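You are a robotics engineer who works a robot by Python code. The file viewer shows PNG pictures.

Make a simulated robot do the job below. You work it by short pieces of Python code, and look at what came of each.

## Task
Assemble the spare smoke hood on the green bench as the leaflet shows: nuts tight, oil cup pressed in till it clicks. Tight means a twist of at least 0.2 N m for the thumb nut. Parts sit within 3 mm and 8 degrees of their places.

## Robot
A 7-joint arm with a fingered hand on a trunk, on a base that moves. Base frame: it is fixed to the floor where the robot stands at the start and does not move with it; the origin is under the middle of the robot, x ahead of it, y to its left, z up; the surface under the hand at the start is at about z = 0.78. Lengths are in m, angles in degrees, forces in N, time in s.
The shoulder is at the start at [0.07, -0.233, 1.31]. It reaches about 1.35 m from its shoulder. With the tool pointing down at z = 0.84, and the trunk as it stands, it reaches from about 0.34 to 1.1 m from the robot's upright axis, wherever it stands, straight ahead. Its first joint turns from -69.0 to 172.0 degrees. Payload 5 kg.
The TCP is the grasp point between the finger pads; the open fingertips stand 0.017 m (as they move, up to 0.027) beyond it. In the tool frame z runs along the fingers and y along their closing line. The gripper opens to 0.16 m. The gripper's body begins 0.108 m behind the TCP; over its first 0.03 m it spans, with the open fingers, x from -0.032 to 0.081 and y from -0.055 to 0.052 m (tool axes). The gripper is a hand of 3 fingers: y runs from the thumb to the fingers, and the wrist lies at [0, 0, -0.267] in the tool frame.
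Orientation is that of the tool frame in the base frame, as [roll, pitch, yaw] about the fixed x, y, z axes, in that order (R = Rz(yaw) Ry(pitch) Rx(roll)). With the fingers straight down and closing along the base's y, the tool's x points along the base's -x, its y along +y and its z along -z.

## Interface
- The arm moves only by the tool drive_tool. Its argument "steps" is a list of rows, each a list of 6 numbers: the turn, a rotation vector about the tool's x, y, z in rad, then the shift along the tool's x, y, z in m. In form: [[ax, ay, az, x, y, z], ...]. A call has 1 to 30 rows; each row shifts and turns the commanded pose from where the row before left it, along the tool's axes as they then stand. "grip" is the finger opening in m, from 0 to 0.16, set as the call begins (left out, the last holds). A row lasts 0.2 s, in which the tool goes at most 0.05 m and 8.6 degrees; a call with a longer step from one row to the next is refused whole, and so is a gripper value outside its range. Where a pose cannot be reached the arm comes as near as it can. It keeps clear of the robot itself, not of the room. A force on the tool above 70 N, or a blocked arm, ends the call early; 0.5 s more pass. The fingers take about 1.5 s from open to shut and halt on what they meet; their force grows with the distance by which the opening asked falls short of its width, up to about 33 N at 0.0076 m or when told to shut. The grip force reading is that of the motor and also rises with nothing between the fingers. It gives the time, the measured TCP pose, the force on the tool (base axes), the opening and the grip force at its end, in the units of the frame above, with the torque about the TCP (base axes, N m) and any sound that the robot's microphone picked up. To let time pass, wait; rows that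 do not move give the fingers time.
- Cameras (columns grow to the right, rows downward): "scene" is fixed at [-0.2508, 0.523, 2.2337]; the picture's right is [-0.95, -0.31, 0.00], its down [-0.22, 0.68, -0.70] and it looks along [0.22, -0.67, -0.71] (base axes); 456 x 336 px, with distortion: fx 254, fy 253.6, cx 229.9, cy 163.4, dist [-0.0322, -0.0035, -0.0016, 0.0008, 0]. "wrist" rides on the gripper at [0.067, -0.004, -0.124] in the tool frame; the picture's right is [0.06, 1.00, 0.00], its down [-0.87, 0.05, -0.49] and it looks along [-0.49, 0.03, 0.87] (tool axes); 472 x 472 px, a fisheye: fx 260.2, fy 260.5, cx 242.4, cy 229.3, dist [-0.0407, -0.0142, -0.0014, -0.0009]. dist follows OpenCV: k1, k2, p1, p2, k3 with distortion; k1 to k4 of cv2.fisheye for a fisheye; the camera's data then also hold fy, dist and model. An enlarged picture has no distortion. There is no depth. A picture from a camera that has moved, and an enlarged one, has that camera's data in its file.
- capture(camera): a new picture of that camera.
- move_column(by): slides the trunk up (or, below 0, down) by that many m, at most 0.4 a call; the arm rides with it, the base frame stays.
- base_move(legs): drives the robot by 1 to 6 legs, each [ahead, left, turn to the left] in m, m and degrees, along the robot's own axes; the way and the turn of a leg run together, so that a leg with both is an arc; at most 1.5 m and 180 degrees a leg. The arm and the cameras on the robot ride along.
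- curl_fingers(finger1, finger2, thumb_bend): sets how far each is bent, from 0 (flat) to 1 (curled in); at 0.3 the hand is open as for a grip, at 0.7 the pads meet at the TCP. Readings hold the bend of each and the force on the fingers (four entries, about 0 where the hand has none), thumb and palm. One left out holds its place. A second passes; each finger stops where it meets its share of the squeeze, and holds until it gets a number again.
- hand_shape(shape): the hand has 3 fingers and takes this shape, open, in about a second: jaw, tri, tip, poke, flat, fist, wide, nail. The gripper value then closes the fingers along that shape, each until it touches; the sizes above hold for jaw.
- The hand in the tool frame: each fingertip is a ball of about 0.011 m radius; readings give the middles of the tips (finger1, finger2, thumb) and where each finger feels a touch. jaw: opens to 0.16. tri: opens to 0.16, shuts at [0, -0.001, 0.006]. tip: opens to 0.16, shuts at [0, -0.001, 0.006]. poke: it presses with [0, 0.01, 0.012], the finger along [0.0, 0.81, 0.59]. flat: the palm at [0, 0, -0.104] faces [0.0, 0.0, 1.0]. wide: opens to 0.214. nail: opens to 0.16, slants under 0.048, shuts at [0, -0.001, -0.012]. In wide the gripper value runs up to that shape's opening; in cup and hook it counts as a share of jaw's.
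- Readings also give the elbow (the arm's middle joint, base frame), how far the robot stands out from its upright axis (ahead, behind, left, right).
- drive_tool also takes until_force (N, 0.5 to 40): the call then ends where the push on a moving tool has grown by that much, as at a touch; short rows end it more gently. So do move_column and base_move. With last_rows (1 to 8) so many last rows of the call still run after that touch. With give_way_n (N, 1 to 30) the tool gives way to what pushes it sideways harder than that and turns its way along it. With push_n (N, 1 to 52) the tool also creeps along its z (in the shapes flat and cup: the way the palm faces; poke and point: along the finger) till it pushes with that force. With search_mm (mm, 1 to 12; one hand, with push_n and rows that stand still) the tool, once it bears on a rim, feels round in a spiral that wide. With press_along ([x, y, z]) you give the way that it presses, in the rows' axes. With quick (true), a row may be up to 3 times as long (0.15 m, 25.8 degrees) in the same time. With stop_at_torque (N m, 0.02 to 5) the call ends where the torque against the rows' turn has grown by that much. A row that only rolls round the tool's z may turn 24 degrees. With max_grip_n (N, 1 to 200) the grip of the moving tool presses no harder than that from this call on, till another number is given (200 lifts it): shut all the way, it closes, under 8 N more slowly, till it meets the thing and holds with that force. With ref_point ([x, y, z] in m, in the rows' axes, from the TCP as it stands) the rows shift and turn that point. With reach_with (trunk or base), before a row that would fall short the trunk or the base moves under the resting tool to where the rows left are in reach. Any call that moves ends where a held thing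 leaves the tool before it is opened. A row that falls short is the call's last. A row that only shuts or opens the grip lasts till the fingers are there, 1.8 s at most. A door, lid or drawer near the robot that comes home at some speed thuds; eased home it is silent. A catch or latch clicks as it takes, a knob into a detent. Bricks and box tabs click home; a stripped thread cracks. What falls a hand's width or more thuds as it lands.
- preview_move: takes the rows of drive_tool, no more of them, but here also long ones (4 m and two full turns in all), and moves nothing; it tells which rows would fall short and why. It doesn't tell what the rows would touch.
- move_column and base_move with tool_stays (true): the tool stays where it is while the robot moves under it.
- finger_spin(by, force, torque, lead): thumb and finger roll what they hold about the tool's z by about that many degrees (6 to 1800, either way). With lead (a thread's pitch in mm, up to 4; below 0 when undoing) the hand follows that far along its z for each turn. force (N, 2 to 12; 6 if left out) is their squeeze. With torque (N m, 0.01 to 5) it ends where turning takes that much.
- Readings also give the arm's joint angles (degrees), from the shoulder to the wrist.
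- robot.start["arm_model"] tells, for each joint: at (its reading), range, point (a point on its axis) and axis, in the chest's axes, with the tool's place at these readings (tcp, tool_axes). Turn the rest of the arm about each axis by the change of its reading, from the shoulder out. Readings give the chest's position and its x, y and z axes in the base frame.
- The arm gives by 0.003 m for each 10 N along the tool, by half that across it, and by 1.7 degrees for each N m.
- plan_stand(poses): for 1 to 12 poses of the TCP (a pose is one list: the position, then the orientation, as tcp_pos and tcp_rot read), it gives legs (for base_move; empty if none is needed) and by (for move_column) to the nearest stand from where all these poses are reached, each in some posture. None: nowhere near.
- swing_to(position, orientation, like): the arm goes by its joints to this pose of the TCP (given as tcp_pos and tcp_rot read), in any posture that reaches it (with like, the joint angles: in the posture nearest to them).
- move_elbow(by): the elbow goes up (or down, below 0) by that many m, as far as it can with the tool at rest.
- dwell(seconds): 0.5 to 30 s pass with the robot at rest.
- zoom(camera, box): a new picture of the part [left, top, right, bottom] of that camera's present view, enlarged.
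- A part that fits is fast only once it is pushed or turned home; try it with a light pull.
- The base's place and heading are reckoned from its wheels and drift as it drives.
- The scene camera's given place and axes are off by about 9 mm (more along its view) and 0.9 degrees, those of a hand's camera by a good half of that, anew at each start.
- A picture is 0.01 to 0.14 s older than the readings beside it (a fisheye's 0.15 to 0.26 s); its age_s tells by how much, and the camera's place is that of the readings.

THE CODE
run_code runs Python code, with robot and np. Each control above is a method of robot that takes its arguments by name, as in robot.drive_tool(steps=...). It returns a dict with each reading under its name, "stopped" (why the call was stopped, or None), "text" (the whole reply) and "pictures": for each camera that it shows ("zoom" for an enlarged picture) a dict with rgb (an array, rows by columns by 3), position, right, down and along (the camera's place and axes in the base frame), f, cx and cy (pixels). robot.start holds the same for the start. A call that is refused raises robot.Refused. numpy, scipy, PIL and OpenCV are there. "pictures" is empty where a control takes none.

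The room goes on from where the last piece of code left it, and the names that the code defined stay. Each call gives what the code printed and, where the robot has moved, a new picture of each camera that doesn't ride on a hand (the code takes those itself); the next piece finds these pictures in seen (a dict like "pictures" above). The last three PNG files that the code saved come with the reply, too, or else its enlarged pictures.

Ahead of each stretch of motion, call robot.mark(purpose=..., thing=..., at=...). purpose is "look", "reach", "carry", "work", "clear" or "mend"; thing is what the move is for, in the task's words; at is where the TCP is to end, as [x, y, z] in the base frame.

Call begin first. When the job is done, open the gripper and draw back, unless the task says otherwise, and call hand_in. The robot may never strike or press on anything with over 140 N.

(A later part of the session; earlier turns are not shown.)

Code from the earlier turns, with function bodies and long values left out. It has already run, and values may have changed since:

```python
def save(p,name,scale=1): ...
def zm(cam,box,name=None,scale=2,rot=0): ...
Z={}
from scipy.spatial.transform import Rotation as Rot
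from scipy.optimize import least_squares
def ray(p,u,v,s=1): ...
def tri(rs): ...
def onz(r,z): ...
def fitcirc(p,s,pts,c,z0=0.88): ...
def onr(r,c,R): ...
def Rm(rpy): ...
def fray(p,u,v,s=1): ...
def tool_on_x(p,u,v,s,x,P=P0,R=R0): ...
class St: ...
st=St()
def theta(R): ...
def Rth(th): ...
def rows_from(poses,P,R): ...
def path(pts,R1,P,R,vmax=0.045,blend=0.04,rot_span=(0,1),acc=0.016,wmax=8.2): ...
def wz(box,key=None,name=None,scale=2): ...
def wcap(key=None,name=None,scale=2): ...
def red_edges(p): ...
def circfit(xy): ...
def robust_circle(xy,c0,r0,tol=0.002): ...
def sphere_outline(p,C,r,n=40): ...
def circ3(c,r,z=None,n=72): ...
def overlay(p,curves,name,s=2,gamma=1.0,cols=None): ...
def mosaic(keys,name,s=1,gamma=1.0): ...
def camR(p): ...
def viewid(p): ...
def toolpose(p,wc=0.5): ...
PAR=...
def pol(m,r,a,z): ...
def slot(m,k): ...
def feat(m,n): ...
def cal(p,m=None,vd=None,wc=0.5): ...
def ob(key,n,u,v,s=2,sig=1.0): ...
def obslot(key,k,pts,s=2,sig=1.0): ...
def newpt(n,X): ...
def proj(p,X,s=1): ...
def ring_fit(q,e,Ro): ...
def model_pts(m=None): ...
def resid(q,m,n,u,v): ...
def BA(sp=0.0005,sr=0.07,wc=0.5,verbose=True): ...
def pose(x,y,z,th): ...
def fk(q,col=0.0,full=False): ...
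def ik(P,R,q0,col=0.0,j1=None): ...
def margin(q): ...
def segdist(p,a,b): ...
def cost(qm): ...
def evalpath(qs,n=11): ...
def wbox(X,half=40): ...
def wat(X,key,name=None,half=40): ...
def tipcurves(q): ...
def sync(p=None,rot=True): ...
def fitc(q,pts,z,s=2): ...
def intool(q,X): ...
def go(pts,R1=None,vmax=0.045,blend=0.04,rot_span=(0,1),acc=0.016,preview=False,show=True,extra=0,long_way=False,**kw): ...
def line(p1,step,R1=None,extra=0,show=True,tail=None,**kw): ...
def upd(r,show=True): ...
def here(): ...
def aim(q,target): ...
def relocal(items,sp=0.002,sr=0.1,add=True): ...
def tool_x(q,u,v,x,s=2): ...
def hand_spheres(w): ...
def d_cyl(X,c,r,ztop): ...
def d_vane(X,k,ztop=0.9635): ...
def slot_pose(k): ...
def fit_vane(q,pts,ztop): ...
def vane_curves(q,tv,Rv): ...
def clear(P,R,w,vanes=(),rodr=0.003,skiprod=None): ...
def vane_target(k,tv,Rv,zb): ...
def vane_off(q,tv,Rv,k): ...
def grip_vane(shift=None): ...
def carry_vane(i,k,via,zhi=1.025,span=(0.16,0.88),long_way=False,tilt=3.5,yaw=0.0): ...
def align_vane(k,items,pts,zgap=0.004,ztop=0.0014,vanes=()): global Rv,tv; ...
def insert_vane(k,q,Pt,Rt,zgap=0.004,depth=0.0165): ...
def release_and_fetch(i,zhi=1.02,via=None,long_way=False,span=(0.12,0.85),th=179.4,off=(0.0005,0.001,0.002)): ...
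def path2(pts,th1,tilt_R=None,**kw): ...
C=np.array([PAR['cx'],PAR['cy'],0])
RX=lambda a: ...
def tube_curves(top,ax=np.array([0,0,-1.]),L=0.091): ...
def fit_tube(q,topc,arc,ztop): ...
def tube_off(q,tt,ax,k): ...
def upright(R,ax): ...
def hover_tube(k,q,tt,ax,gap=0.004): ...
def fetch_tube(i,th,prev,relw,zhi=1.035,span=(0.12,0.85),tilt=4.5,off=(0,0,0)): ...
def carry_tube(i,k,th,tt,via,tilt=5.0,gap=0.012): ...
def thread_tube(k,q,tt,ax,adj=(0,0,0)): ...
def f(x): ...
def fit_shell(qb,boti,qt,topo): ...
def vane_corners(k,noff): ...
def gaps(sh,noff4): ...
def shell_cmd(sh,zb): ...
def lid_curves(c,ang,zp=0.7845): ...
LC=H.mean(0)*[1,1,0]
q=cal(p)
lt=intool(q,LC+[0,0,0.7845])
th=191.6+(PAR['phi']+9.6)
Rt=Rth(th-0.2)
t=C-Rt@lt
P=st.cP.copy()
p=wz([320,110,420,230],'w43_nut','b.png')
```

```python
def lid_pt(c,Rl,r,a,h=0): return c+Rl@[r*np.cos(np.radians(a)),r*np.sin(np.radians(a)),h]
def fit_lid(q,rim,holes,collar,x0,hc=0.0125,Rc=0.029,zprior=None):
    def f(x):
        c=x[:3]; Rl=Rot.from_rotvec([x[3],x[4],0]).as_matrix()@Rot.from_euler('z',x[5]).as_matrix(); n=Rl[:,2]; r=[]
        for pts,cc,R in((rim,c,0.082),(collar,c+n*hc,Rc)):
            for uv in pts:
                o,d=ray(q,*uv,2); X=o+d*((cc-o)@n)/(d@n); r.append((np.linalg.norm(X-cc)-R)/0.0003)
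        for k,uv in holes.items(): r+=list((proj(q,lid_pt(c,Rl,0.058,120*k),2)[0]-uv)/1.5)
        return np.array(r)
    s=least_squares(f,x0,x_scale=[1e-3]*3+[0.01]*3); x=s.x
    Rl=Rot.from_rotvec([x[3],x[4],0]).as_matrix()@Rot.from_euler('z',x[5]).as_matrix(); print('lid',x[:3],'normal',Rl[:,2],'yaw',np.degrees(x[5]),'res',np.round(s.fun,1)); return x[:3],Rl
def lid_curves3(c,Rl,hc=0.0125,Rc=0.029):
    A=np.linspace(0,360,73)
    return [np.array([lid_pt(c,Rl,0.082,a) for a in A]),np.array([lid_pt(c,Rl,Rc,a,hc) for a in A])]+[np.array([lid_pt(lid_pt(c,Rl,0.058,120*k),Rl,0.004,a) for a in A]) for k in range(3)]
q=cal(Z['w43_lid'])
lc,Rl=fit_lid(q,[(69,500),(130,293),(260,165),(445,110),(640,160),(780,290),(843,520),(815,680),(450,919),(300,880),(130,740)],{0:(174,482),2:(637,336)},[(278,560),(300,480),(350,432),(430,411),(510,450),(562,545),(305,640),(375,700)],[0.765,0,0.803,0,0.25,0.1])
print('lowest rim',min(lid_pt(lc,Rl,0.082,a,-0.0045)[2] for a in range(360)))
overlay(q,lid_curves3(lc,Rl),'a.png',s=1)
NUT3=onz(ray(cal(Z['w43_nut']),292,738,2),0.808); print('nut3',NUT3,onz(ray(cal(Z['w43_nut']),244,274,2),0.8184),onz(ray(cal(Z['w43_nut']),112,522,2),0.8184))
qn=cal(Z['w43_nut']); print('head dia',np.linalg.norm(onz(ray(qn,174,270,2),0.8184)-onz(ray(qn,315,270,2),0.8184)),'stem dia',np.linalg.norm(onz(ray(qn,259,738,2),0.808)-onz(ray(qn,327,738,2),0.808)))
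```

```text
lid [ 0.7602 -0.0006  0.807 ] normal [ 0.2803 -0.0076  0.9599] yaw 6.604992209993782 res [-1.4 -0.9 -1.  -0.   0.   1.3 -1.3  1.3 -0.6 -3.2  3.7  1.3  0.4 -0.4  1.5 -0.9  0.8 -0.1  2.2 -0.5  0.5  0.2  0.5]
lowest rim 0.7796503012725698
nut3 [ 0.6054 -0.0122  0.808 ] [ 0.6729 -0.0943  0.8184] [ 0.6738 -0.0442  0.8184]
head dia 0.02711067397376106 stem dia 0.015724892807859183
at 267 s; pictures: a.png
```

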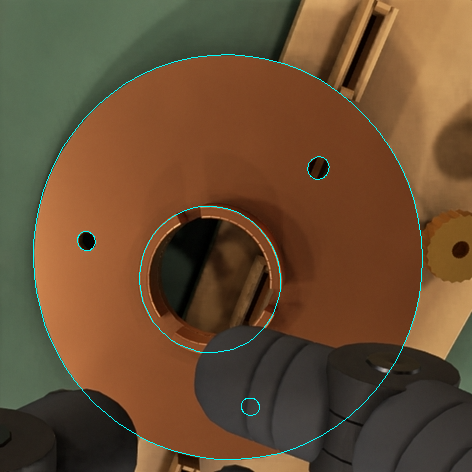

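```python
Rg=Rl@Rth(201.0); nl=Rl[:,2]; Pg=lc+nl*0.017-Rg@[0,0.001,0]
robot.mark(purpose='mend',thing='lid',at=[float(v) for v in Pg])
go([Pg+nl*0.09,Pg+nl*0.014],Rg,grip=0.075,rot_span=(0,0.7),extra=2,acc=0.012,vmax=0.03); print(st.r['fingertips'])
p=wz([120,80,370,330],'w44'); q=cal(p); print('lid centre in tool',intool(q,lc))
overlay(q,lid_curves3(lc,Rl)+tipcurves(q),'a.png')
```

```text
t=268.9 p=[0.7686, -0.0022, 0.837] rot=[165.8, 8.0] th=208.7 F=[-0.4, -0.2, -0.4] T=[0.05, 0.03, 0.05] w=0.0748 gf=0.0 j=[88, 10, -120, 74, -67, 20, -53]
   > mean force: [-0.16, -0.01, -0.33]
   err mm [-1.16 -1.81  0.53] deg [ 0.18 -0.03  0.07]
[[0.0156, 0.0481, 0.0057], [-0.0151, 0.0476, 0.0063], [0.0, -0.0496, 0.0054]]
lid centre in tool [-0.0003 -0.0025  0.0311]
at 269 s; pictures: scene, a.png
```

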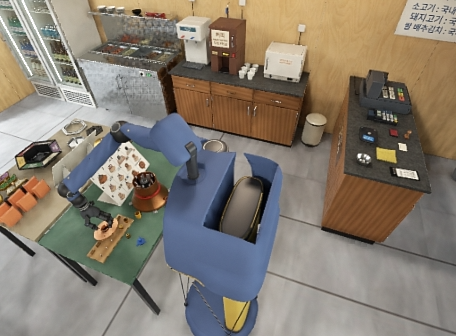

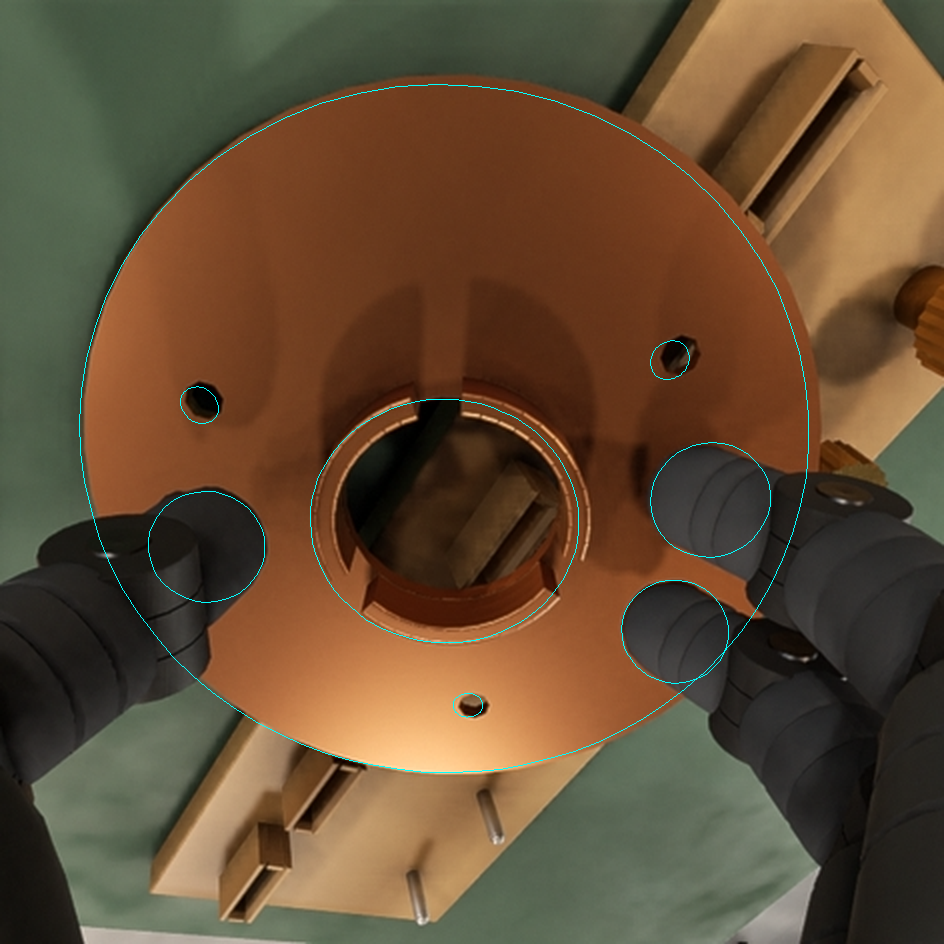

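```python
lc,Rl=fit_lid(q,[(84,420),(125,260),(250,125),(440,75),(620,112),(760,230),(820,420),(470,774),(300,750),(620,737)],{0:(204,400),2:(680,354),1:(474,705)},[(315,520),(345,440),(405,398),(520,408),(590,510),(585,558),(450,640),(365,615)],np.r_[lc,0,0.28,0.115])
ltn=intool(q,lc); print(ltn,q['tR'].T@Rl[:,2])
sh=np.array([ltn[0],ltn[1]-0.001,ltn[2]-0.0195])
line([st.cP+st.cR@sh],0.005,show=False)
r=upd(robot.drive_tool(steps=[[0]*6]*5,push_n=2.0)); print(r['finger forces'])
p=wz([120,80,370,330],'w45','a.png',1)
```

```text
lid [ 0.7601 -0.003   0.8089] normal [ 0.2747 -0.0323  0.961 ] yaw 6.185315956168392 res [-2.6 -0.8  1.6 -1.1 -0.1  0.8  0.5 -2.7  3.4  0.2  1.5  0.5  1.1 -0.6  0.1  2.1 -1.5  1.9 -0.3 -0.2  0.4 -0.4  0.1  1.4]
[ 0.0015 -0.0008  0.0293] [ 0.0186  0.0149 -0.9997]
t=271.0 p=[0.768, -0.0036, 0.8262] rot=[165.7, 7.9] th=208.7 F=[0.7, -0.3, 2.4] T=[-0.05, 0.09, -0.03] w=0.0749 gf=0.2 j=[87, 10, -120, 73, -67, 20, -54]
   > mean force: [0.27, 0.05, 1.04]
   > touch: [[0.0176, 0.0492, 0.0186], [-0.0116, 0.0486, 0.0188], -]
[1.6, 0.5, 0.0, 0.1, 0.0, 0.0]
at 271 s; pictures: scene, a.png
```

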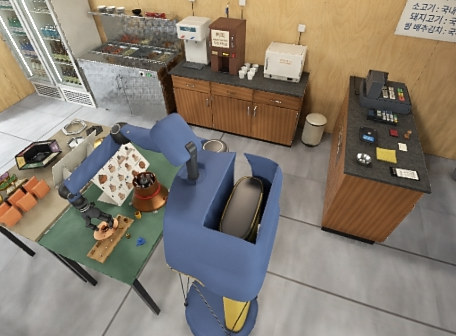

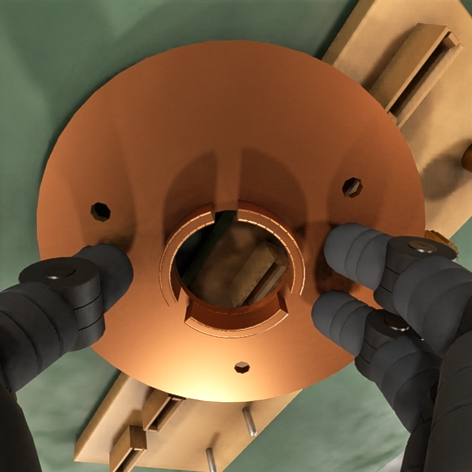

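```python
print(st.P, st.cP, theta(st.R))
print(st.r['text'])
q=wcap('w60','w60.png',2)
```

```text
[ 0.768  -0.0036  0.8262] [ 0.7693 -0.0008  0.8264] -151.29351025531503
time_s: 271.0
tcp_pos: [0.768, -0.0036, 0.8262]
tcp_rot: [165.7, 7.9, -63.3]
wrist_force: [0.7, -0.3, 2.4]
mean force: [0.27, 0.05, 1.04]
wrist_torque: [-0.05, 0.09, -0.03]
grip_width: 0.0749
finger_force: 0.2
shape: wide
bend: [0.51, 0.51, 0.51]
finger forces: [1.6, 0.5, 0.0, 0.1, 0.0, 0.0]
fingertips: [[0.0156, 0.0481, 0.0057], [-0.0151, 0.0476, 0.0063], [0.0, -0.0496, 0.0054]]
touch: [[0.0176, 0.0492, 0.0186], [-0.0116, 0.0486, 0.0188], -]
joint angles: [87.0, 9.9, -119.8, 73.1, -66.7, 20.2, -53.8]
elbow: [0.6285, -0.2977, 1.3868]
joints allow a turn about the tool's z of: [230.0, -130.0]
trunk travel left (down, up): [-0.826, 0.114]
robot x, y, heading: [-0.0003, -0.001, 0.1]
stands out: [0.905, 0.28, 0.28, 0.4]
chest position: [0.008, -0.003, 1.4346]
chest axes: [[1.0, 0.0, -0.0054], [0.0, 1.0, 0.002], [0.0054, -0.002, 1.0]]
at 271 s; pictures: w60.png
```

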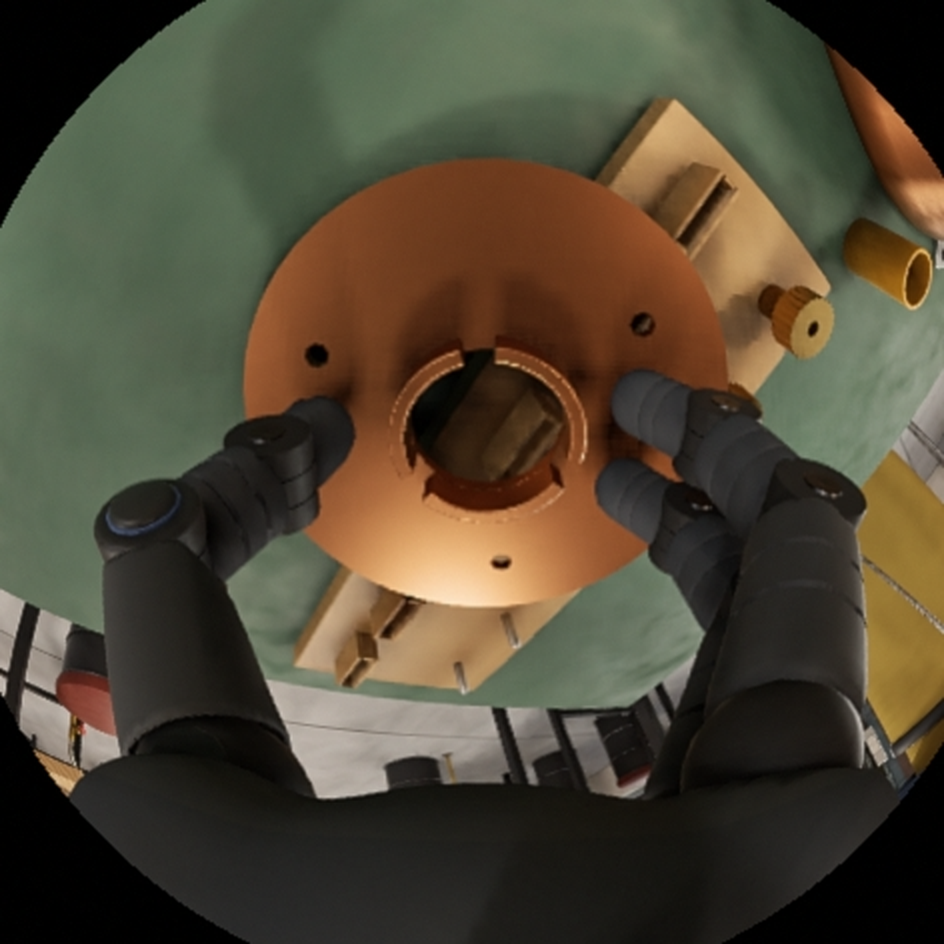

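```python
robot.mark(purpose='mend',thing='lid',at=[0.768,-0.003,0.824])
r=upd(robot.drive_tool(steps=[[0]*6]*4,push_n=4.5))
print(r['finger forces'],r['fingertips'])
r=upd(robot.drive_tool(steps=[[0]*6]*5,grip=0.03,push_n=4.5,max_grip_n=14))
print(r['finger forces'],r['fingertips'])
q=wcap('w61','w61.png',2)
```

```text
t=272.1 p=[0.7683, -0.0033, 0.8259] rot=[165.6, 7.8] th=208.7 F=[0.7, -0.1, 4.6] T=[-0.15, 0.18, 0.03] w=0.0753 gf=0.1 j=[87, 10, -120, 73, -67, 20, -54]
   > mean force: [0.93, -0.35, 3.45]
   > touch: [[0.018, 0.0485, 0.0175], [-0.0133, 0.0489, 0.0192], [0.005, -0.0539, 0.0184]]
[4.0, 1.1, 0.0, 0.0, 0.8, 0.0] [[0.0156, 0.0481, 0.0057], [-0.0151, 0.0476, 0.0063], [0.0, -0.0496, 0.0054]]
t=273.5 p=[0.7681, -0.0036, 0.8262] rot=[165.7, 7.9] th=208.8 F=[2.8, -1.7, 2.0] T=[-0.02, 0.02, 0.05] w=0.0497 gf=13.9 j=[87, 10, -120, 73, -67, 20, -54]
   > mean force: [1.01, -0.91, 4.4]
   > touch: [[0.0113, 0.0287, 0.0087], [-0.0154, 0.029, 0.0087], [-0.0011, -0.0272, 0.0066]]
[5.4, 8.0, 0.1, 0.1, 12.7, 0.0] [[0.0146, 0.0363, 0.0061], [-0.0153, 0.0354, 0.0057], [-0.0001, -0.036, 0.0044]]
at 274 s; pictures: scene, w61.png
```

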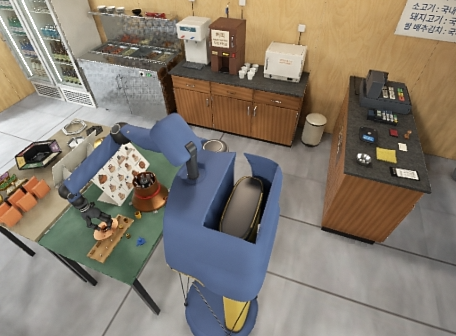

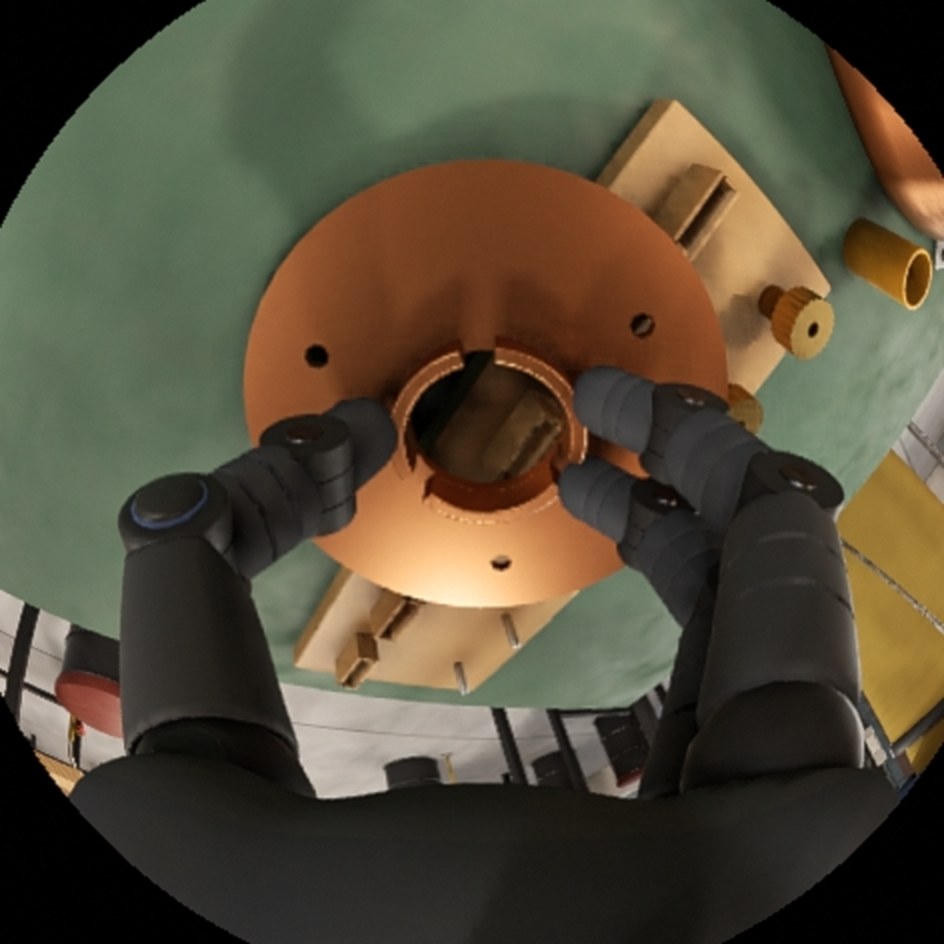

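```python
st.cP=st.cP+st.cR[:,2]*0.002
n_=-st.cR[:,2]
tgt=st.cP+n_*0.02+np.array([0,0,0.03])
robot.mark(purpose='mend',thing='lid',at=tgt.tolist())
r=go([st.cP+n_*0.015,tgt],vmax=0.012,acc=0.004,blend=0.01,extra=2)
print(r['finger forces'],r['fingertips'])
q=wcap('w62','w62.png',2)
```

```text
t=275.6 p=[0.774, -0.0015, 0.8737] rot=[165.9, 7.9] th=208.7 F=[-0.7, 0.1, -3.2] T=[0.0, -0.04, 0.0] w=0.0496 gf=13.8 j=[90, 11, -118, 76, -69, 21, -53]
   > mean force: [-0.07, -0.04, -2.95]
   > touch: [[0.0118, 0.0275, 0.006], [-0.0157, 0.0282, 0.0068], [-0.0014, -0.0266, 0.0056]]
   err mm [-0.31 -0.52 -0.02] deg [ 0.14 -0.17  0.05]
[4.9, 7.1, 0.1, 0.0, 12.5, 0.0] [[0.015, 0.0347, 0.0059], [-0.0152, 0.0355, 0.0066], [-0.0001, -0.036, 0.0044]]
at 276 s; pictures: scene, w62.png
```

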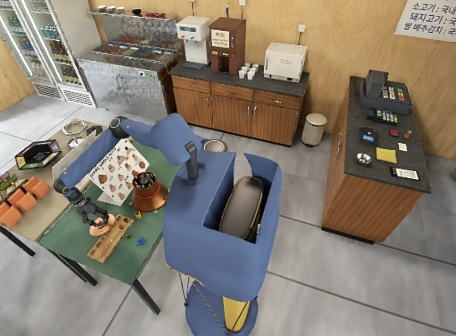

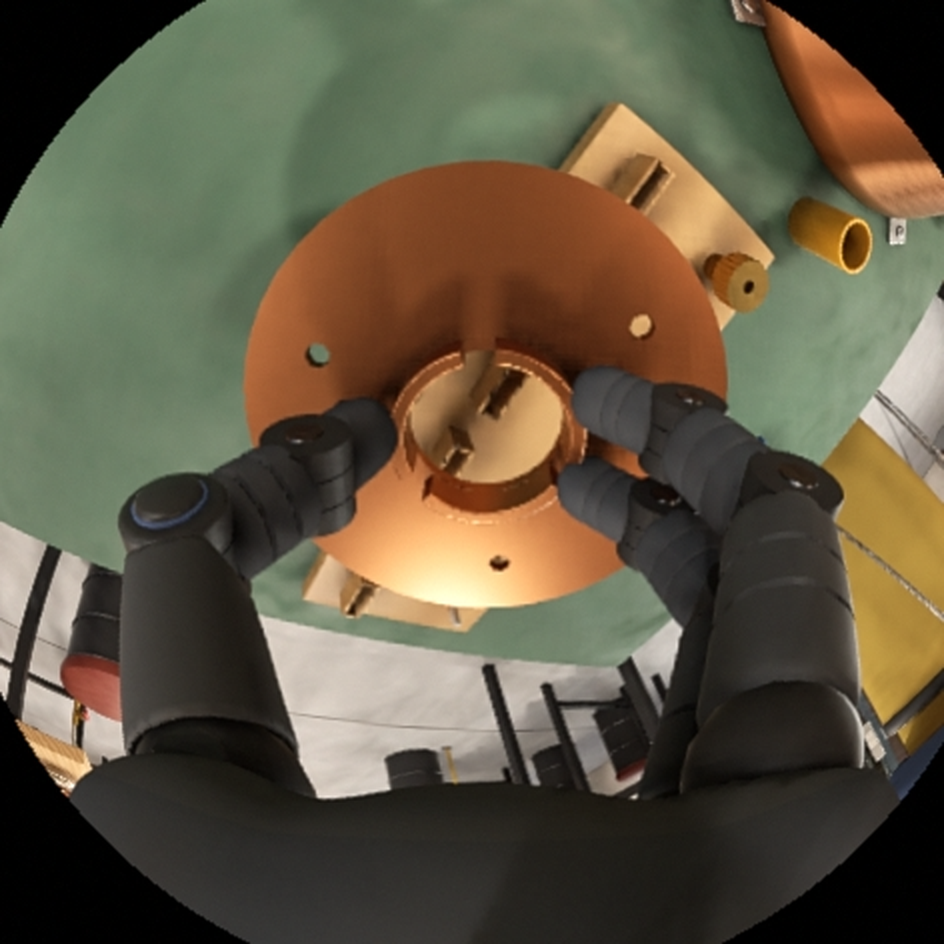

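```python
q=wcap('w63')
print(robot.capture(camera='wrist')['text'][:400])
def holec(p,uv,r=9):
    "centroid of a hole by contrast with the plate"
    a=p['rgb'].astype(float); u,v=uv[0]/2,uv[1]/2
    u0,v0=int(u)-r,int(v)-r; s=a[v0:v0+2*r+1,u0:u0+2*r+1]
    ring=np.concatenate([s[0],s[-1],s[:,0],s[:,-1]]); m=np.median(ring,0)
    d=np.linalg.norm(s-m,axis=2); w=(d>0.45*np.percentile(d,92)).astype(float)
    yy,xx=np.mgrid[:2*r+1,:2*r+1]
    return np.array([(w*xx).sum()/w.sum()+u0+0.5,(w*yy).sum()/w.sum()+v0+0.5])*2
for k in('w60','w61','w62','w63'):
    print(k,[np.round(holec(Z[k],uv),1) for uv in((317,355),(641,325),(500,563))])
save(q,'w63.png',2)
```

```text
taken
w60 [array([317.1, 355.5]), array([641.9, 325. ]), array([501.6, 562.9])]
w61 [array([317.1, 356.4]), array([641.5, 325.8]), array([501.7, 563.7])]
w62 [array([317.7, 356.2]), array([640.6, 325.4]), array([499.5, 563.8])]
w63 [array([317.6, 356.3]), array([640.6, 325.4]), array([499.5, 563.8])]
at 276 s; pictures: w63.png
```

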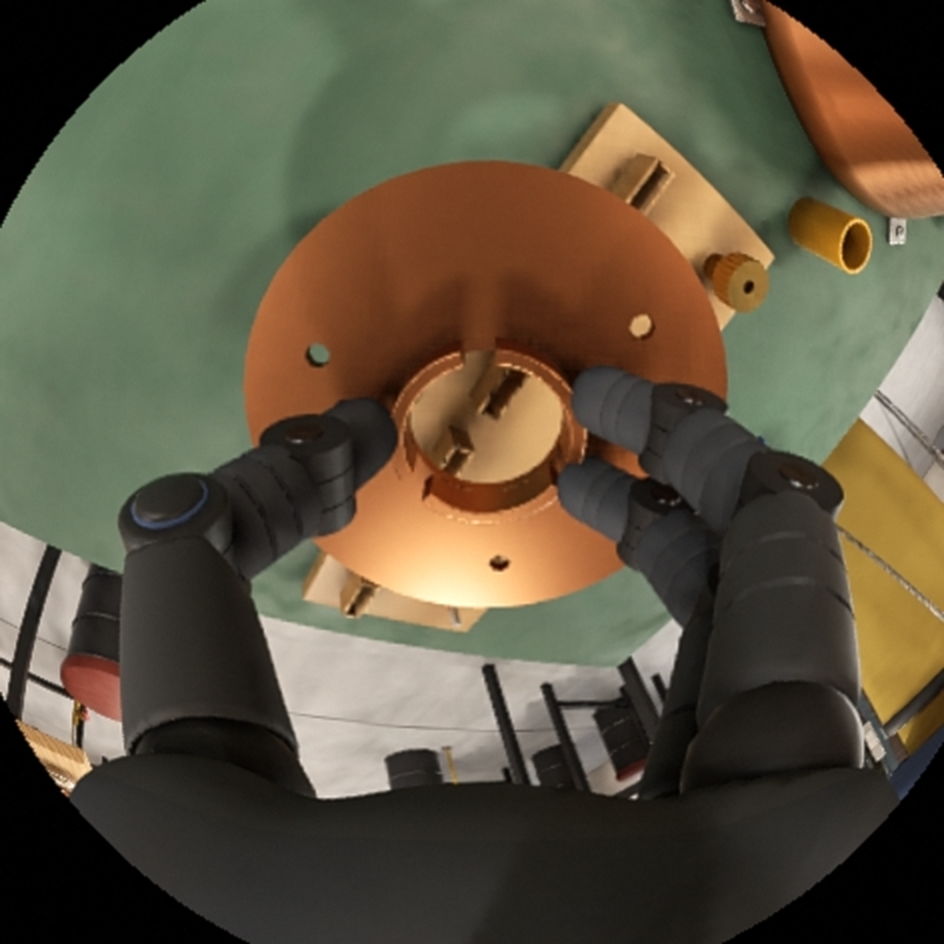

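```python
from scipy.ndimage import map_coordinates
def rimpts(q,lc,Rl,angs,R=0.082,span=0.006):
    a=q['rgb'].astype(float); cop=(a[...,0]-a[...,1])/(a.sum(2)+20)
    out=[]
    for an in angs:
        rs=np.linspace(R-span,R+span,49); uv=proj(q,np.array([lid_pt(lc,Rl,r_,an) for r_ in rs]),1)
        v=map_coordinates(cop,[uv[:,1]-0.5,uv[:,0]-0.5],order=1)
        hi,lo=v[:8].mean(),v[-8:].mean()
        if hi-lo<0.1: continue
        i=np.argmax(v<(hi+lo)/2); t=(v[i-1]-(hi+lo)/2)/(v[i-1]-v[i]); out.append((uv[i-1]*(1-t)+uv[i]*t)*2)
    return out
q=cal(Z['w63'])
hs=[holec(Z['w63'],uv) for uv in((317,355),(641,325),(500,563))]
for h in hs:
    o,d=ray(q,*h,2); n=-q['tR'][:,2]; cc=q['tP']-n*0.0185; X=o+d*((cc-o)@n)/(d@n); print(X,np.degrees(np.arctan2(*(X-cc)[1::-1])),np.linalg.norm(X-cc))
```

```text
[0.8181 0.0052 0.8415] 6.948886582678222 0.05333345006685206
[ 0.7456 -0.0509  0.862 ] -113.40128308336756 0.054702599037180694
[0.7342 0.0446 0.8661] 125.90936085539707 0.05715376910028196
at 276 s; pictures: none, as the robot has not moved
```

```python
def gray_(q,u,v,s=2): return fray(q,u,v,s) if q.get('model')=='fisheye' else ray(q,u,v,s)
def rimpts(q,lc,Rl,angs,R=0.082,span=0.006):
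    a=q['rgb'].astype(float); cop=(a[...,0]-a[...,1])/(a.sum(2)+20)
    out=[]
    for an in angs:
        rs=np.linspace(R-span,R+span,49); uv=proj(q,np.array([lid_pt(lc,Rl,r_,an) for r_ in rs]),1)
        v=map_coordinates(cop,[uv[:,1],uv[:,0]],order=1)
        hi,lo=v[:8].mean(),v[-8:].mean()
        if hi-lo<0.12 or lo>0.03: continue
        i=np.argmax(v<(hi+lo)/2); t=(v[i-1]-(hi+lo)/2)/(v[i-1]-v[i]); out.append(((uv[i-1]*(1-t)+uv[i]*t)+0.5)*2-0.5)
    return out
def fit_lid2(q,rim,holes,x0):
    def f(x):
        c=x[:3]; Rl=Rot.from_rotvec([x[3],x[4],0]).as_matrix()@Rot.from_euler('z',x[5]).as_matrix(); n=Rl[:,2]; r=[]
        for uv in rim:
            o,d=gray_(q,*uv,2); X=o+d*((c-o)@n)/(d@n); r.append((np.linalg.norm(X-c)-0.082)/0.0003)
        for k,uv in holes.items(): r+=list((proj(q,lid_pt(c,Rl,0.058,120*k),2)[0]-uv)/0.7)
        return np.array(r)
    s=least_squares(f,x0,x_scale=[1e-3]*3+[0.01]*3,loss='soft_l1'); x=s.x
    Rl=Rot.from_rotvec([x[3],x[4],0]).as_matrix()@Rot.from_euler('z',x[5]).as_matrix(); print('lid',x[:3],'normal',Rl[:,2],'yaw',np.degrees(x[5]),'res',np.round(s.fun,1)); return x[:3],Rl,x
H={0:hs[0]-0.5,2:hs[1]-0.5,1:hs[2]-0.5}
lc,Rl,x=fit_lid2(q,[],H,[*cc,0.03,0.28,0.11])
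rim=rimpts(q,lc,Rl,range(0,360,6)); print(len(rim))
lc,Rl,x=fit_lid2(q,rim,H,x)
LT=(q['tR'].T@(lc-q['tP']),q['tR'].T@Rl); print('in tool',LT[0],LT[1][:,2])
overlay(q,lid_curves3(lc,Rl),'o.png',2)
```

```text
lid [ 0.7651 -0.0013  0.8548] normal [ 0.2156 -0.0685  0.9741] yaw 4.809263778789472 res [ 0.  0. -0.  0. -0. -0.]
28
lid [ 0.7657 -0.0009  0.8549] normal [ 0.2752 -0.019   0.9612] yaw 6.324672203014843 res [ 0.6  0.5  0.  -0.2 -0.9  0.   2.   0.5 -0.1 -0.2 -0.8 -1.4  1.   1.2  1.1  1.1 -0.8 -0.3 -0.4 -0.9 -0.9 -0.7 -0.1  0.   0.5 -0.1  0.4  0.5 -0.7
  0.   0.7  1.   1.2 -0.2]
in tool [-0.0006  0.0008  0.0202] [ 0.0084  0.0068 -0.9999]
at 276 s; pictures: o.png
```

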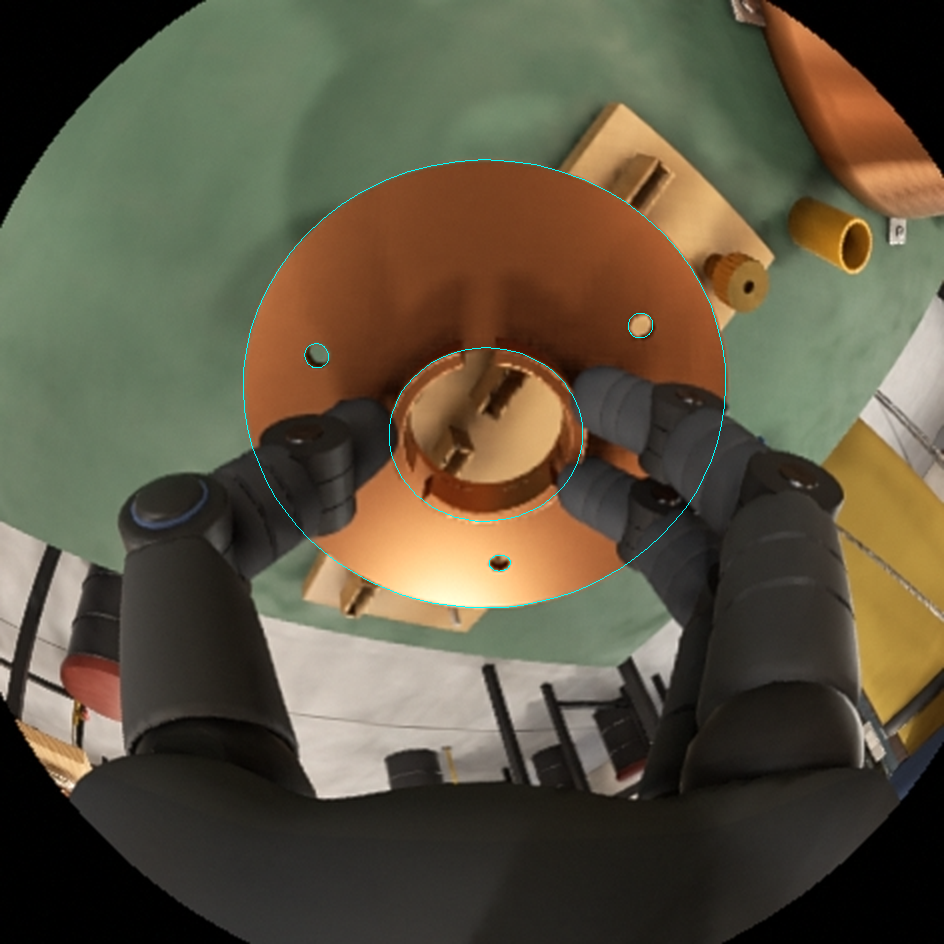

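```python
def tool_for(LT,c,Rl):
    R=Rl@LT[1].T; return np.array(c)-R@LT[0],R
RL0=Rot.from_euler('z',PAR['phi'] if 'phi' in PAR else -1.12,degrees=True).as_matrix()
print({k:PAR[k] for k in list(PAR)[:14]})
Pt,Rt=tool_for(LT,[C[0],C[1],0.9834+0.008+0.0045],RL0)
print(Pt,theta(Rt)%360)
robot.mark(purpose='carry',thing='lid',at=Pt.tolist())
ps=go([[0.745,-0.06,1.0],[0.69,-0.17,1.035],[Pt[0]+0.005,Pt[1]+0.03,1.03],Pt],Rt,vmax=0.028,acc=0.006,blend=0.06,rot_span=(0,0.6),preview=True)
for p_,R_ in ps: print(np.round(p_,3))
```

```text
{'ex': 0.0035909804832471083, 'ey': 0.001220917814308005, 'ez': -0.0037581540196341295, 'rx': -0.22257346101651232, 'ry': -0.033445664046928225, 'rz': 0.14969617459071635, 'cx': 0.6377163856037944, 'cy': -0.330815877752997, 'phi': -1.118546348452582, 'Rb': 0.1399086910411056, 'zb': 0.7863622748235414, 'Rr': 0.057918340982238935, 'zr': 0.9834453260497439, 'rs': 0.054873027564166295}
[ 0.6388 -0.3309  1.0161] 200.16163706324826
21 every row is in reach
fingertips at the last pose, as now bent (base frame): [[0.609, -0.357, 1.011], [0.599, -0.329, 1.01], [0.67, -0.318, 1.011]]
[ 0.774 -0.002  0.876]
[ 0.772 -0.006  0.884]
[ 0.769 -0.012  0.896]
[ 0.765 -0.02   0.914]
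[ 0.76  -0.03   0.937]
[ 0.754 -0.042  0.96 ]
[ 0.747 -0.057  0.981]
[ 0.738 -0.075  0.998]
[ 0.727 -0.096  1.01 ]
[ 0.716 -0.118  1.019]
[ 0.705 -0.141  1.025]
[ 0.694 -0.165  1.029]
[ 0.684 -0.19   1.032]
[ 0.674 -0.214  1.033]
[ 0.666 -0.239  1.032]
[ 0.657 -0.264  1.031]
[ 0.649 -0.288  1.028]
[ 0.644 -0.307  1.024]
[ 0.641 -0.321  1.02 ]
[ 0.639 -0.328  1.017]
[ 0.639 -0.331  1.016]
at 276 s; pictures: scene
```

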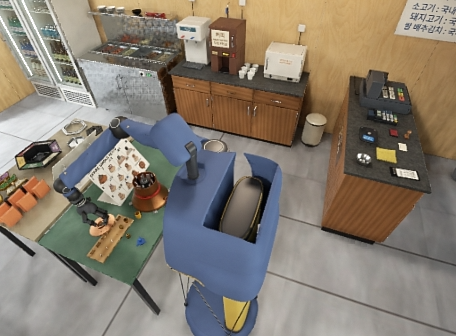

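```python
r=go([[0.745,-0.06,1.0],[0.69,-0.17,1.035],[Pt[0]+0.005,Pt[1]+0.03,1.03],Pt],Rt,vmax=0.028,acc=0.006,blend=0.06,rot_span=(0,0.6),extra=2)
print(r['finger forces'],r['fingertips'])
q=cal(wcap('w64','w64.png',2))
overlay(q,lid_curves3(q['tP']+q['tR']@LT[0],q['tR']@LT[1])+[feat(PAR,('rod',k))[None] for k in range(3)]+[feat(PAR,('bolt',k))[None] for k in 'ABCD'],'o.png',2)
```

```text
t=281.0 p=[0.6374, -0.3311, 1.014] rot=[179.5, -0.7] th=200.1 F=[0.9, -0.2, -2.7] T=[-0.01, 0.04, 0.01] w=0.0497 gf=14.3 j=[107, 53, -120, 120, -72, 0, -46]
   > mean force: [0.02, 0.0, -2.92]
   > touch: [[0.0123, 0.0283, 0.0058], [-0.0153, 0.0278, 0.0062], [-0.0017, -0.0271, 0.0058]]
   err mm [-1.38 -0.24 -2.06] deg [-0.24  0.03 -0.07]
[5.0, 7.4, 0.1, 0.0, 11.8, 0.1] [[0.015, 0.0347, 0.0059], [-0.0152, 0.0355, 0.0066], [-0.0001, -0.036, 0.0044]]
at 281 s; pictures: scene, w64.png, o.png
```

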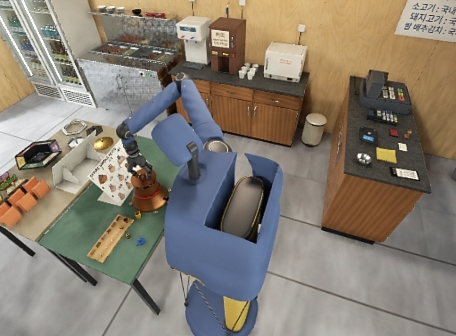

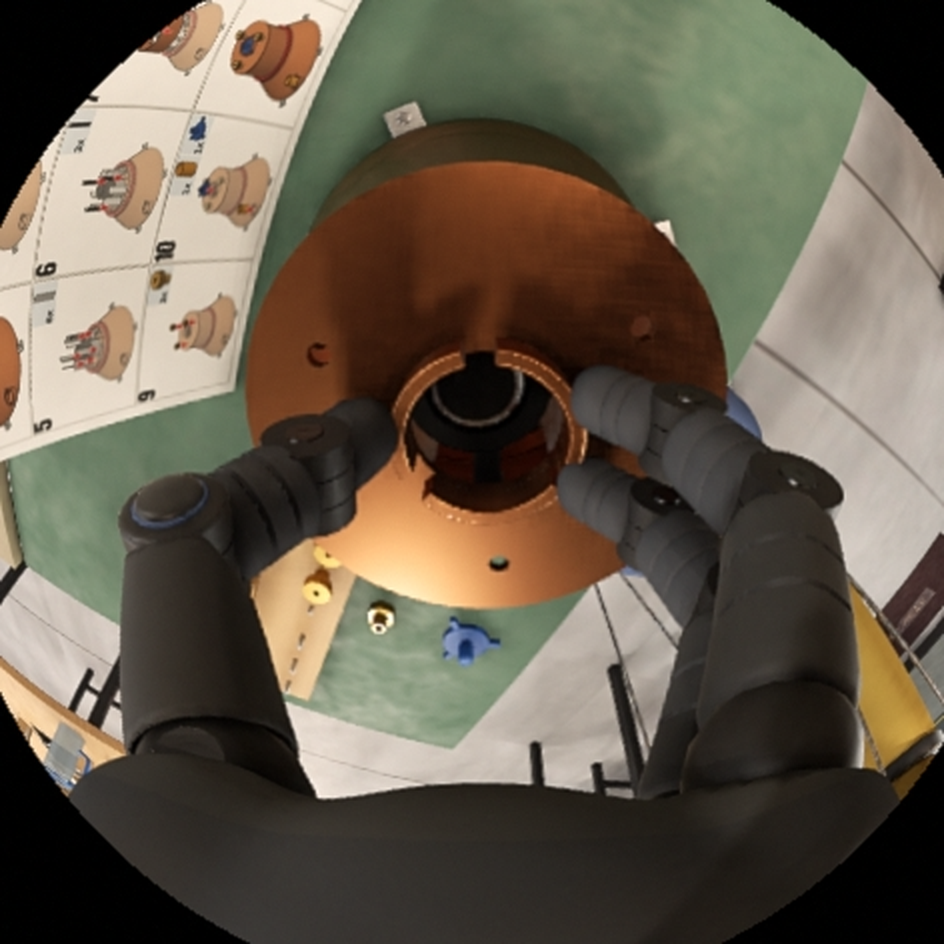

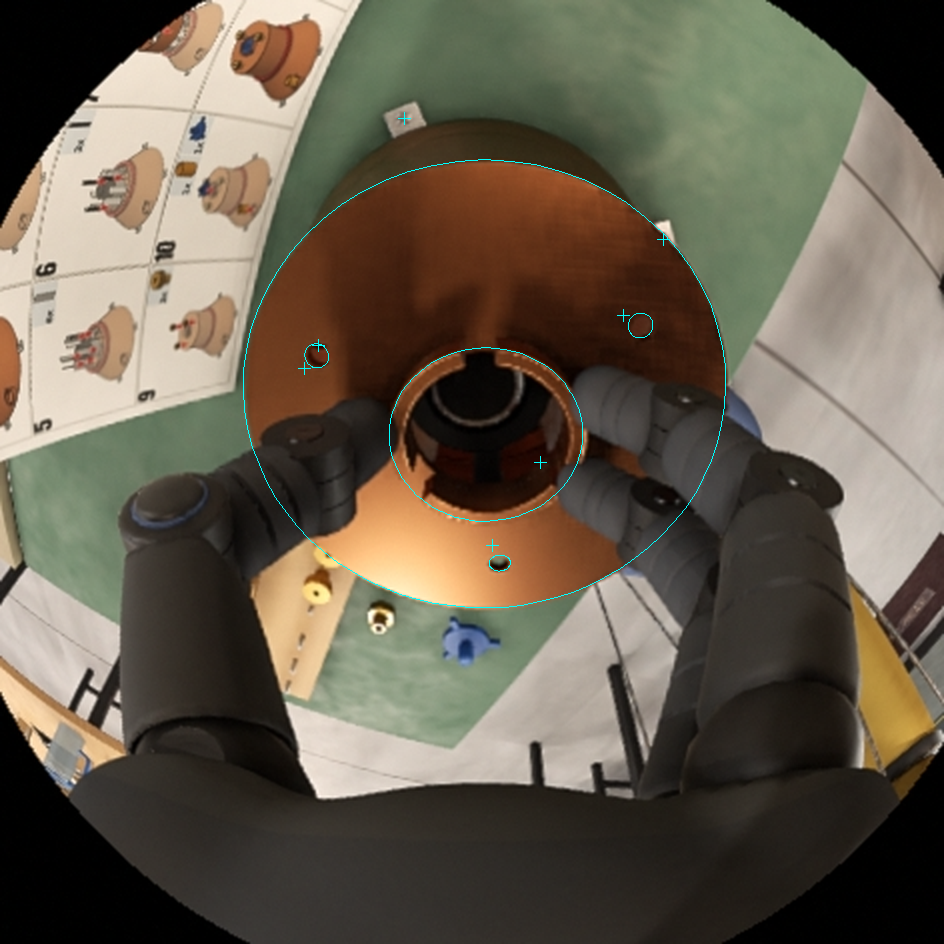

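```python
p1=wz([182,40,222,80],'w64_D'); p2=wz([195,160,295,260],'w64_bore'); p3=wz([118,70,368,320],'w64_lid')
q1=cal(p1); overlay(q1,[feat(PAR,('bolt','D'))[None]],'a.png',2)
print(proj(q1,feat(PAR,('bolt','D')),2))
q2=cal(p2); A=np.radians(np.linspace(0,360,73))
overlay(q2,lid_curves3(q['tP']+q['tR']@LT[0],q['tR']@LT[1]),'b.png',2,gamma=0.5)
overlay(cal(p3),lid_curves3(q['tP']+q['tR']@LT[0],q['tR']@LT[1]),'c.png',2,gamma=0.6)
print(q['tP'],q['tP']+q['tR']@LT[0])
```

```text
[[500.5407 502.3751]]
[ 0.6363 -0.3313  1.0143] [ 0.6352 -0.3313  0.9941]
at 281 s; pictures: a.png, b.png, c.png
```

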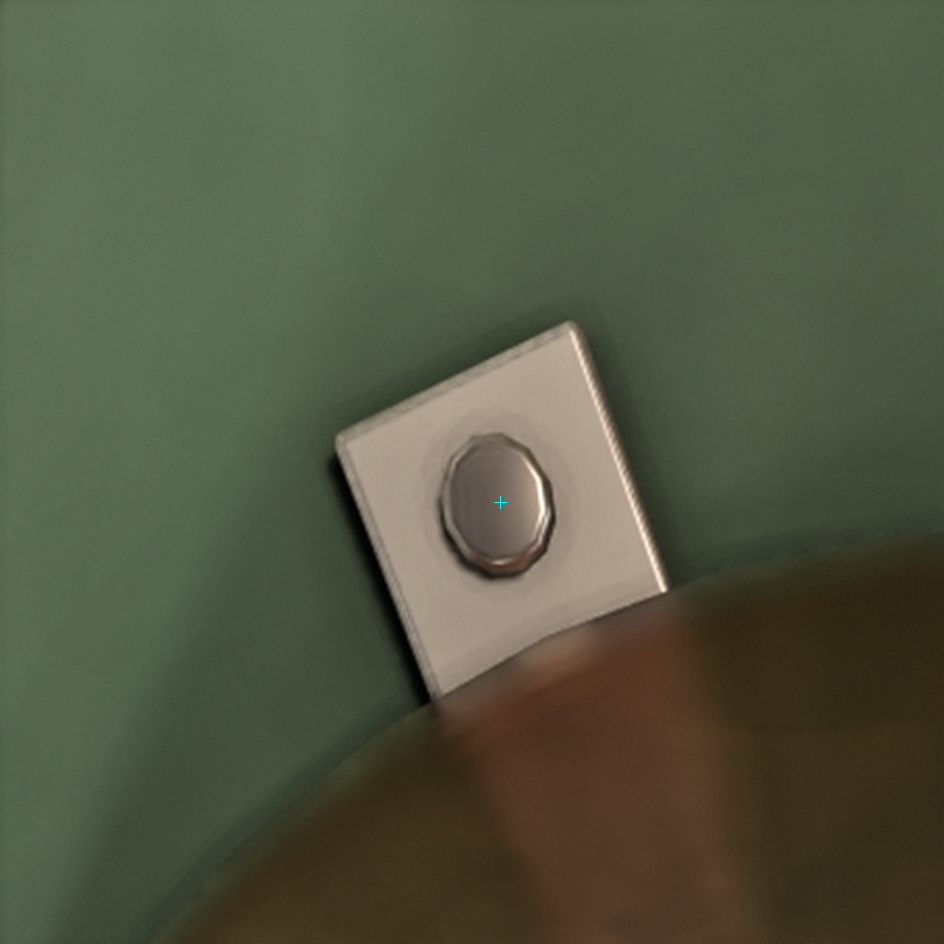

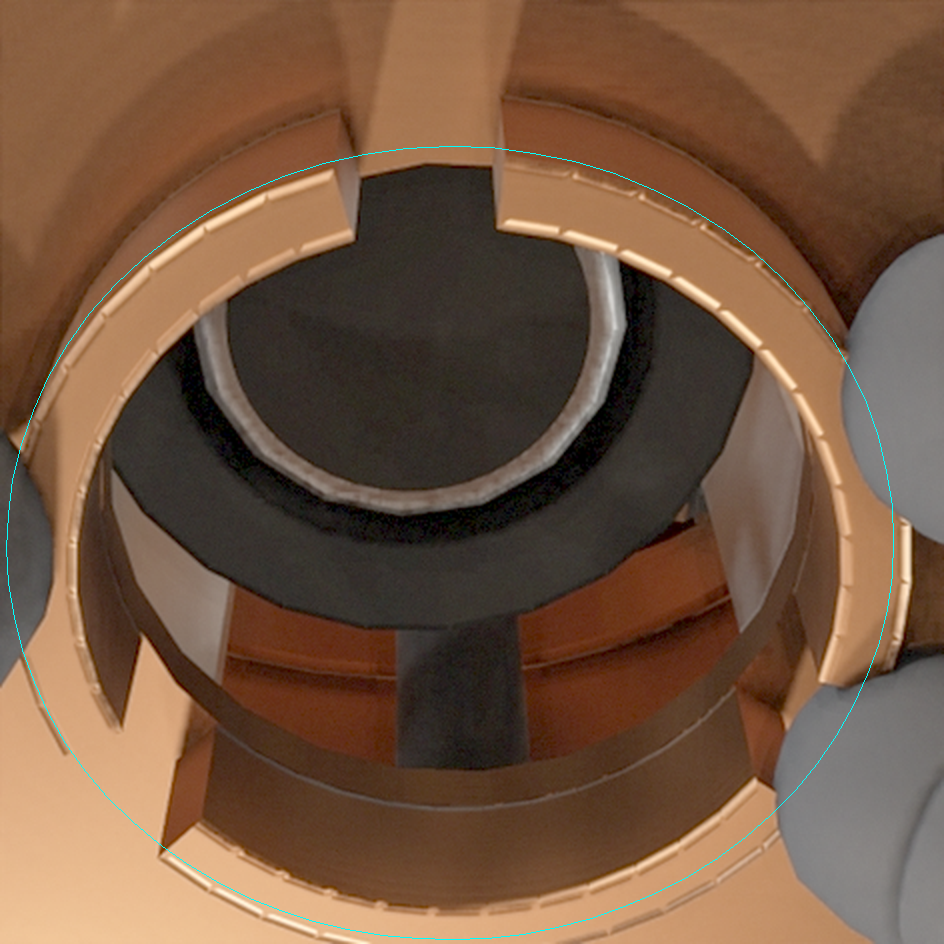

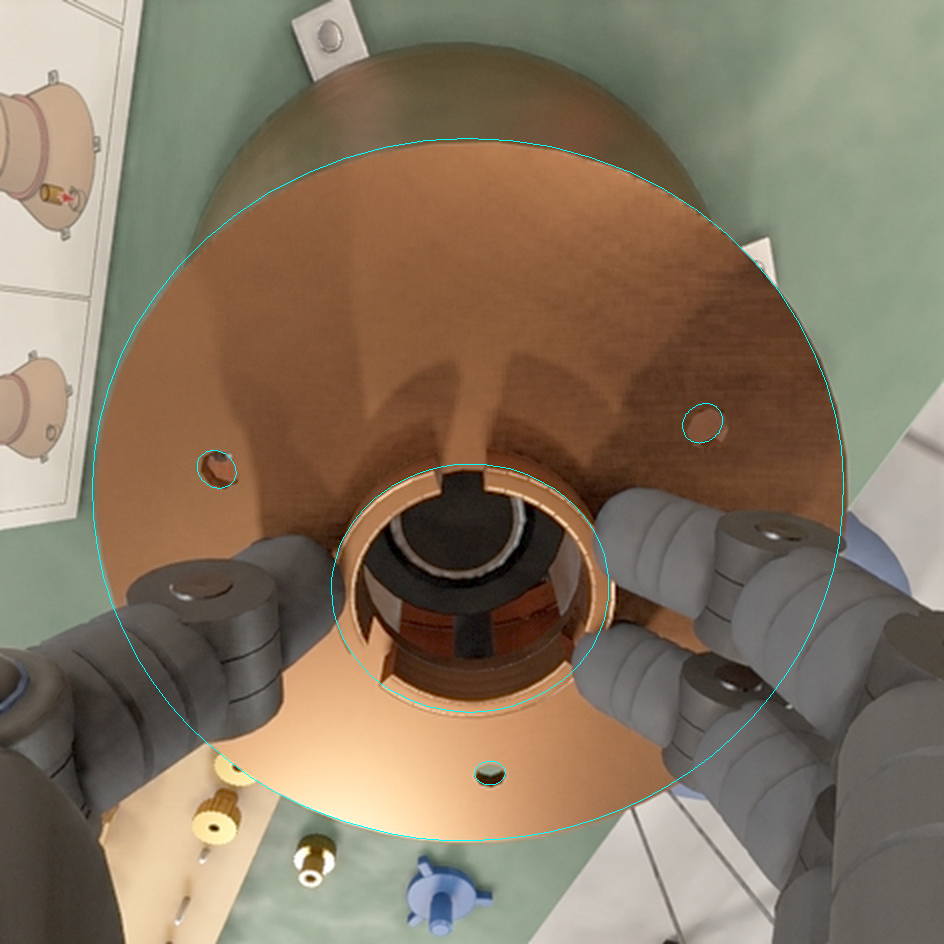

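```python
relocal([('w64_D',('bolt','D'),496.5,499)],add=False)
q=cal(Z['w64']); lc0=q['tP']+q['tR']@LT[0]; Rl0=q['tR']@LT[1]
hs=[holec(Z['w64'],uv) for uv in((317,355),(641,325),(500,563))]; print(hs)
q3=cal(Z['w64_lid'])
rim=rimpts(q3,lc0,Rl0,range(0,360,6)); print(len(rim))
lc,Rl,x=fit_lid2(q3,rim,{0:np.array([217.5,470]),2:np.array([703.5,425]),1:np.array([489.5,774])},[*lc0,0,0,-0.02])
LT=(q['tR'].T@(lc-q['tP']),q['tR'].T@Rl); print('in tool',LT[0],LT[1][:,2])
for k in range(3): print(k,np.round((lid_pt(lc,Rl,0.058,120*k)-feat(PAR,('rod',k)))*1000,1))
```

```text
view shift mm [-0.37  0.08 -0.02] deg [ 0.    0.   -0.01] rms px 0.0
[array([315.8235, 355.2059]), array([642.7333, 326.3333]), array([499.7097, 564.7419])]
30
lid [ 0.6345 -0.3311  0.9939] normal [0.0099 0.003  0.9999] yaw -1.1474196499435247 res [-0.4 -0.4 -0.3 -0.2 -0.1  0.9  1.   0.8  0.1 -0.1 -0.3 -0.9 -0.9 -0.4  0.6  0.6  0.2  0.2  0.2  0.2 -0.2  0.1  1.3  2.  -0.4  0.3 -0.3 -0.6 -0.9
 -0.8  2.7 -0.4  0.4 -0.   2.1  0.5]
in tool [-0.0009  0.0011  0.0204] [ 0.0131 -0.0019 -0.9999]
0 [-3.1 -0.3  9.9]
1 [-3.2 -0.2 10.6]
2 [-3.3 -0.3 10.9]
at 281 s; pictures: none, as the robot has not moved
```

```python
robot.mark(purpose='carry',thing='lid',at=[0.639,-0.3309,0.989])
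off=q['tP']-st.P
d=np.array([C[0]-lc[0],C[1]-lc[1],-0.003])
P_before=st.P.copy()
r=line([st.cP+d],0.003,extra=1)
res=(P_before+d-st.P); print('left',np.round(res*1000,2))
if np.linalg.norm(res[:2])<0.0012:
    r=line([st.cP+[res[0]*0.5,res[1]*0.5,-0.004],st.cP+[res[0]*0.5,res[1]*0.5,-0.03]],0.004,until_force=3.5,extra=0)
    print(r['finger forces'])
q=cal(wcap('w65','w65.png',2))
```

```text
t=281.9 p=[0.6422, -0.3307, 1.0115] rot=[179.5, -0.7] th=200.1 F=[-1.1, -0.2, -2.4] T=[0.0, 0.01, 0.0] w=0.0497 gf=14.0 j=[107, 53, -120, 119, -72, 0, -46]
   > touch: [[0.012, 0.029, 0.0057], [-0.0152, 0.0278, 0.006], [-0.0004, -0.0267, 0.0066]]
   err mm [ 0.2  -0.12 -1.56] deg [-0.24  0.03 -0.07]
left [-1.57 -0.12 -0.5 ]
at 282 s; pictures: scene, w65.png
```

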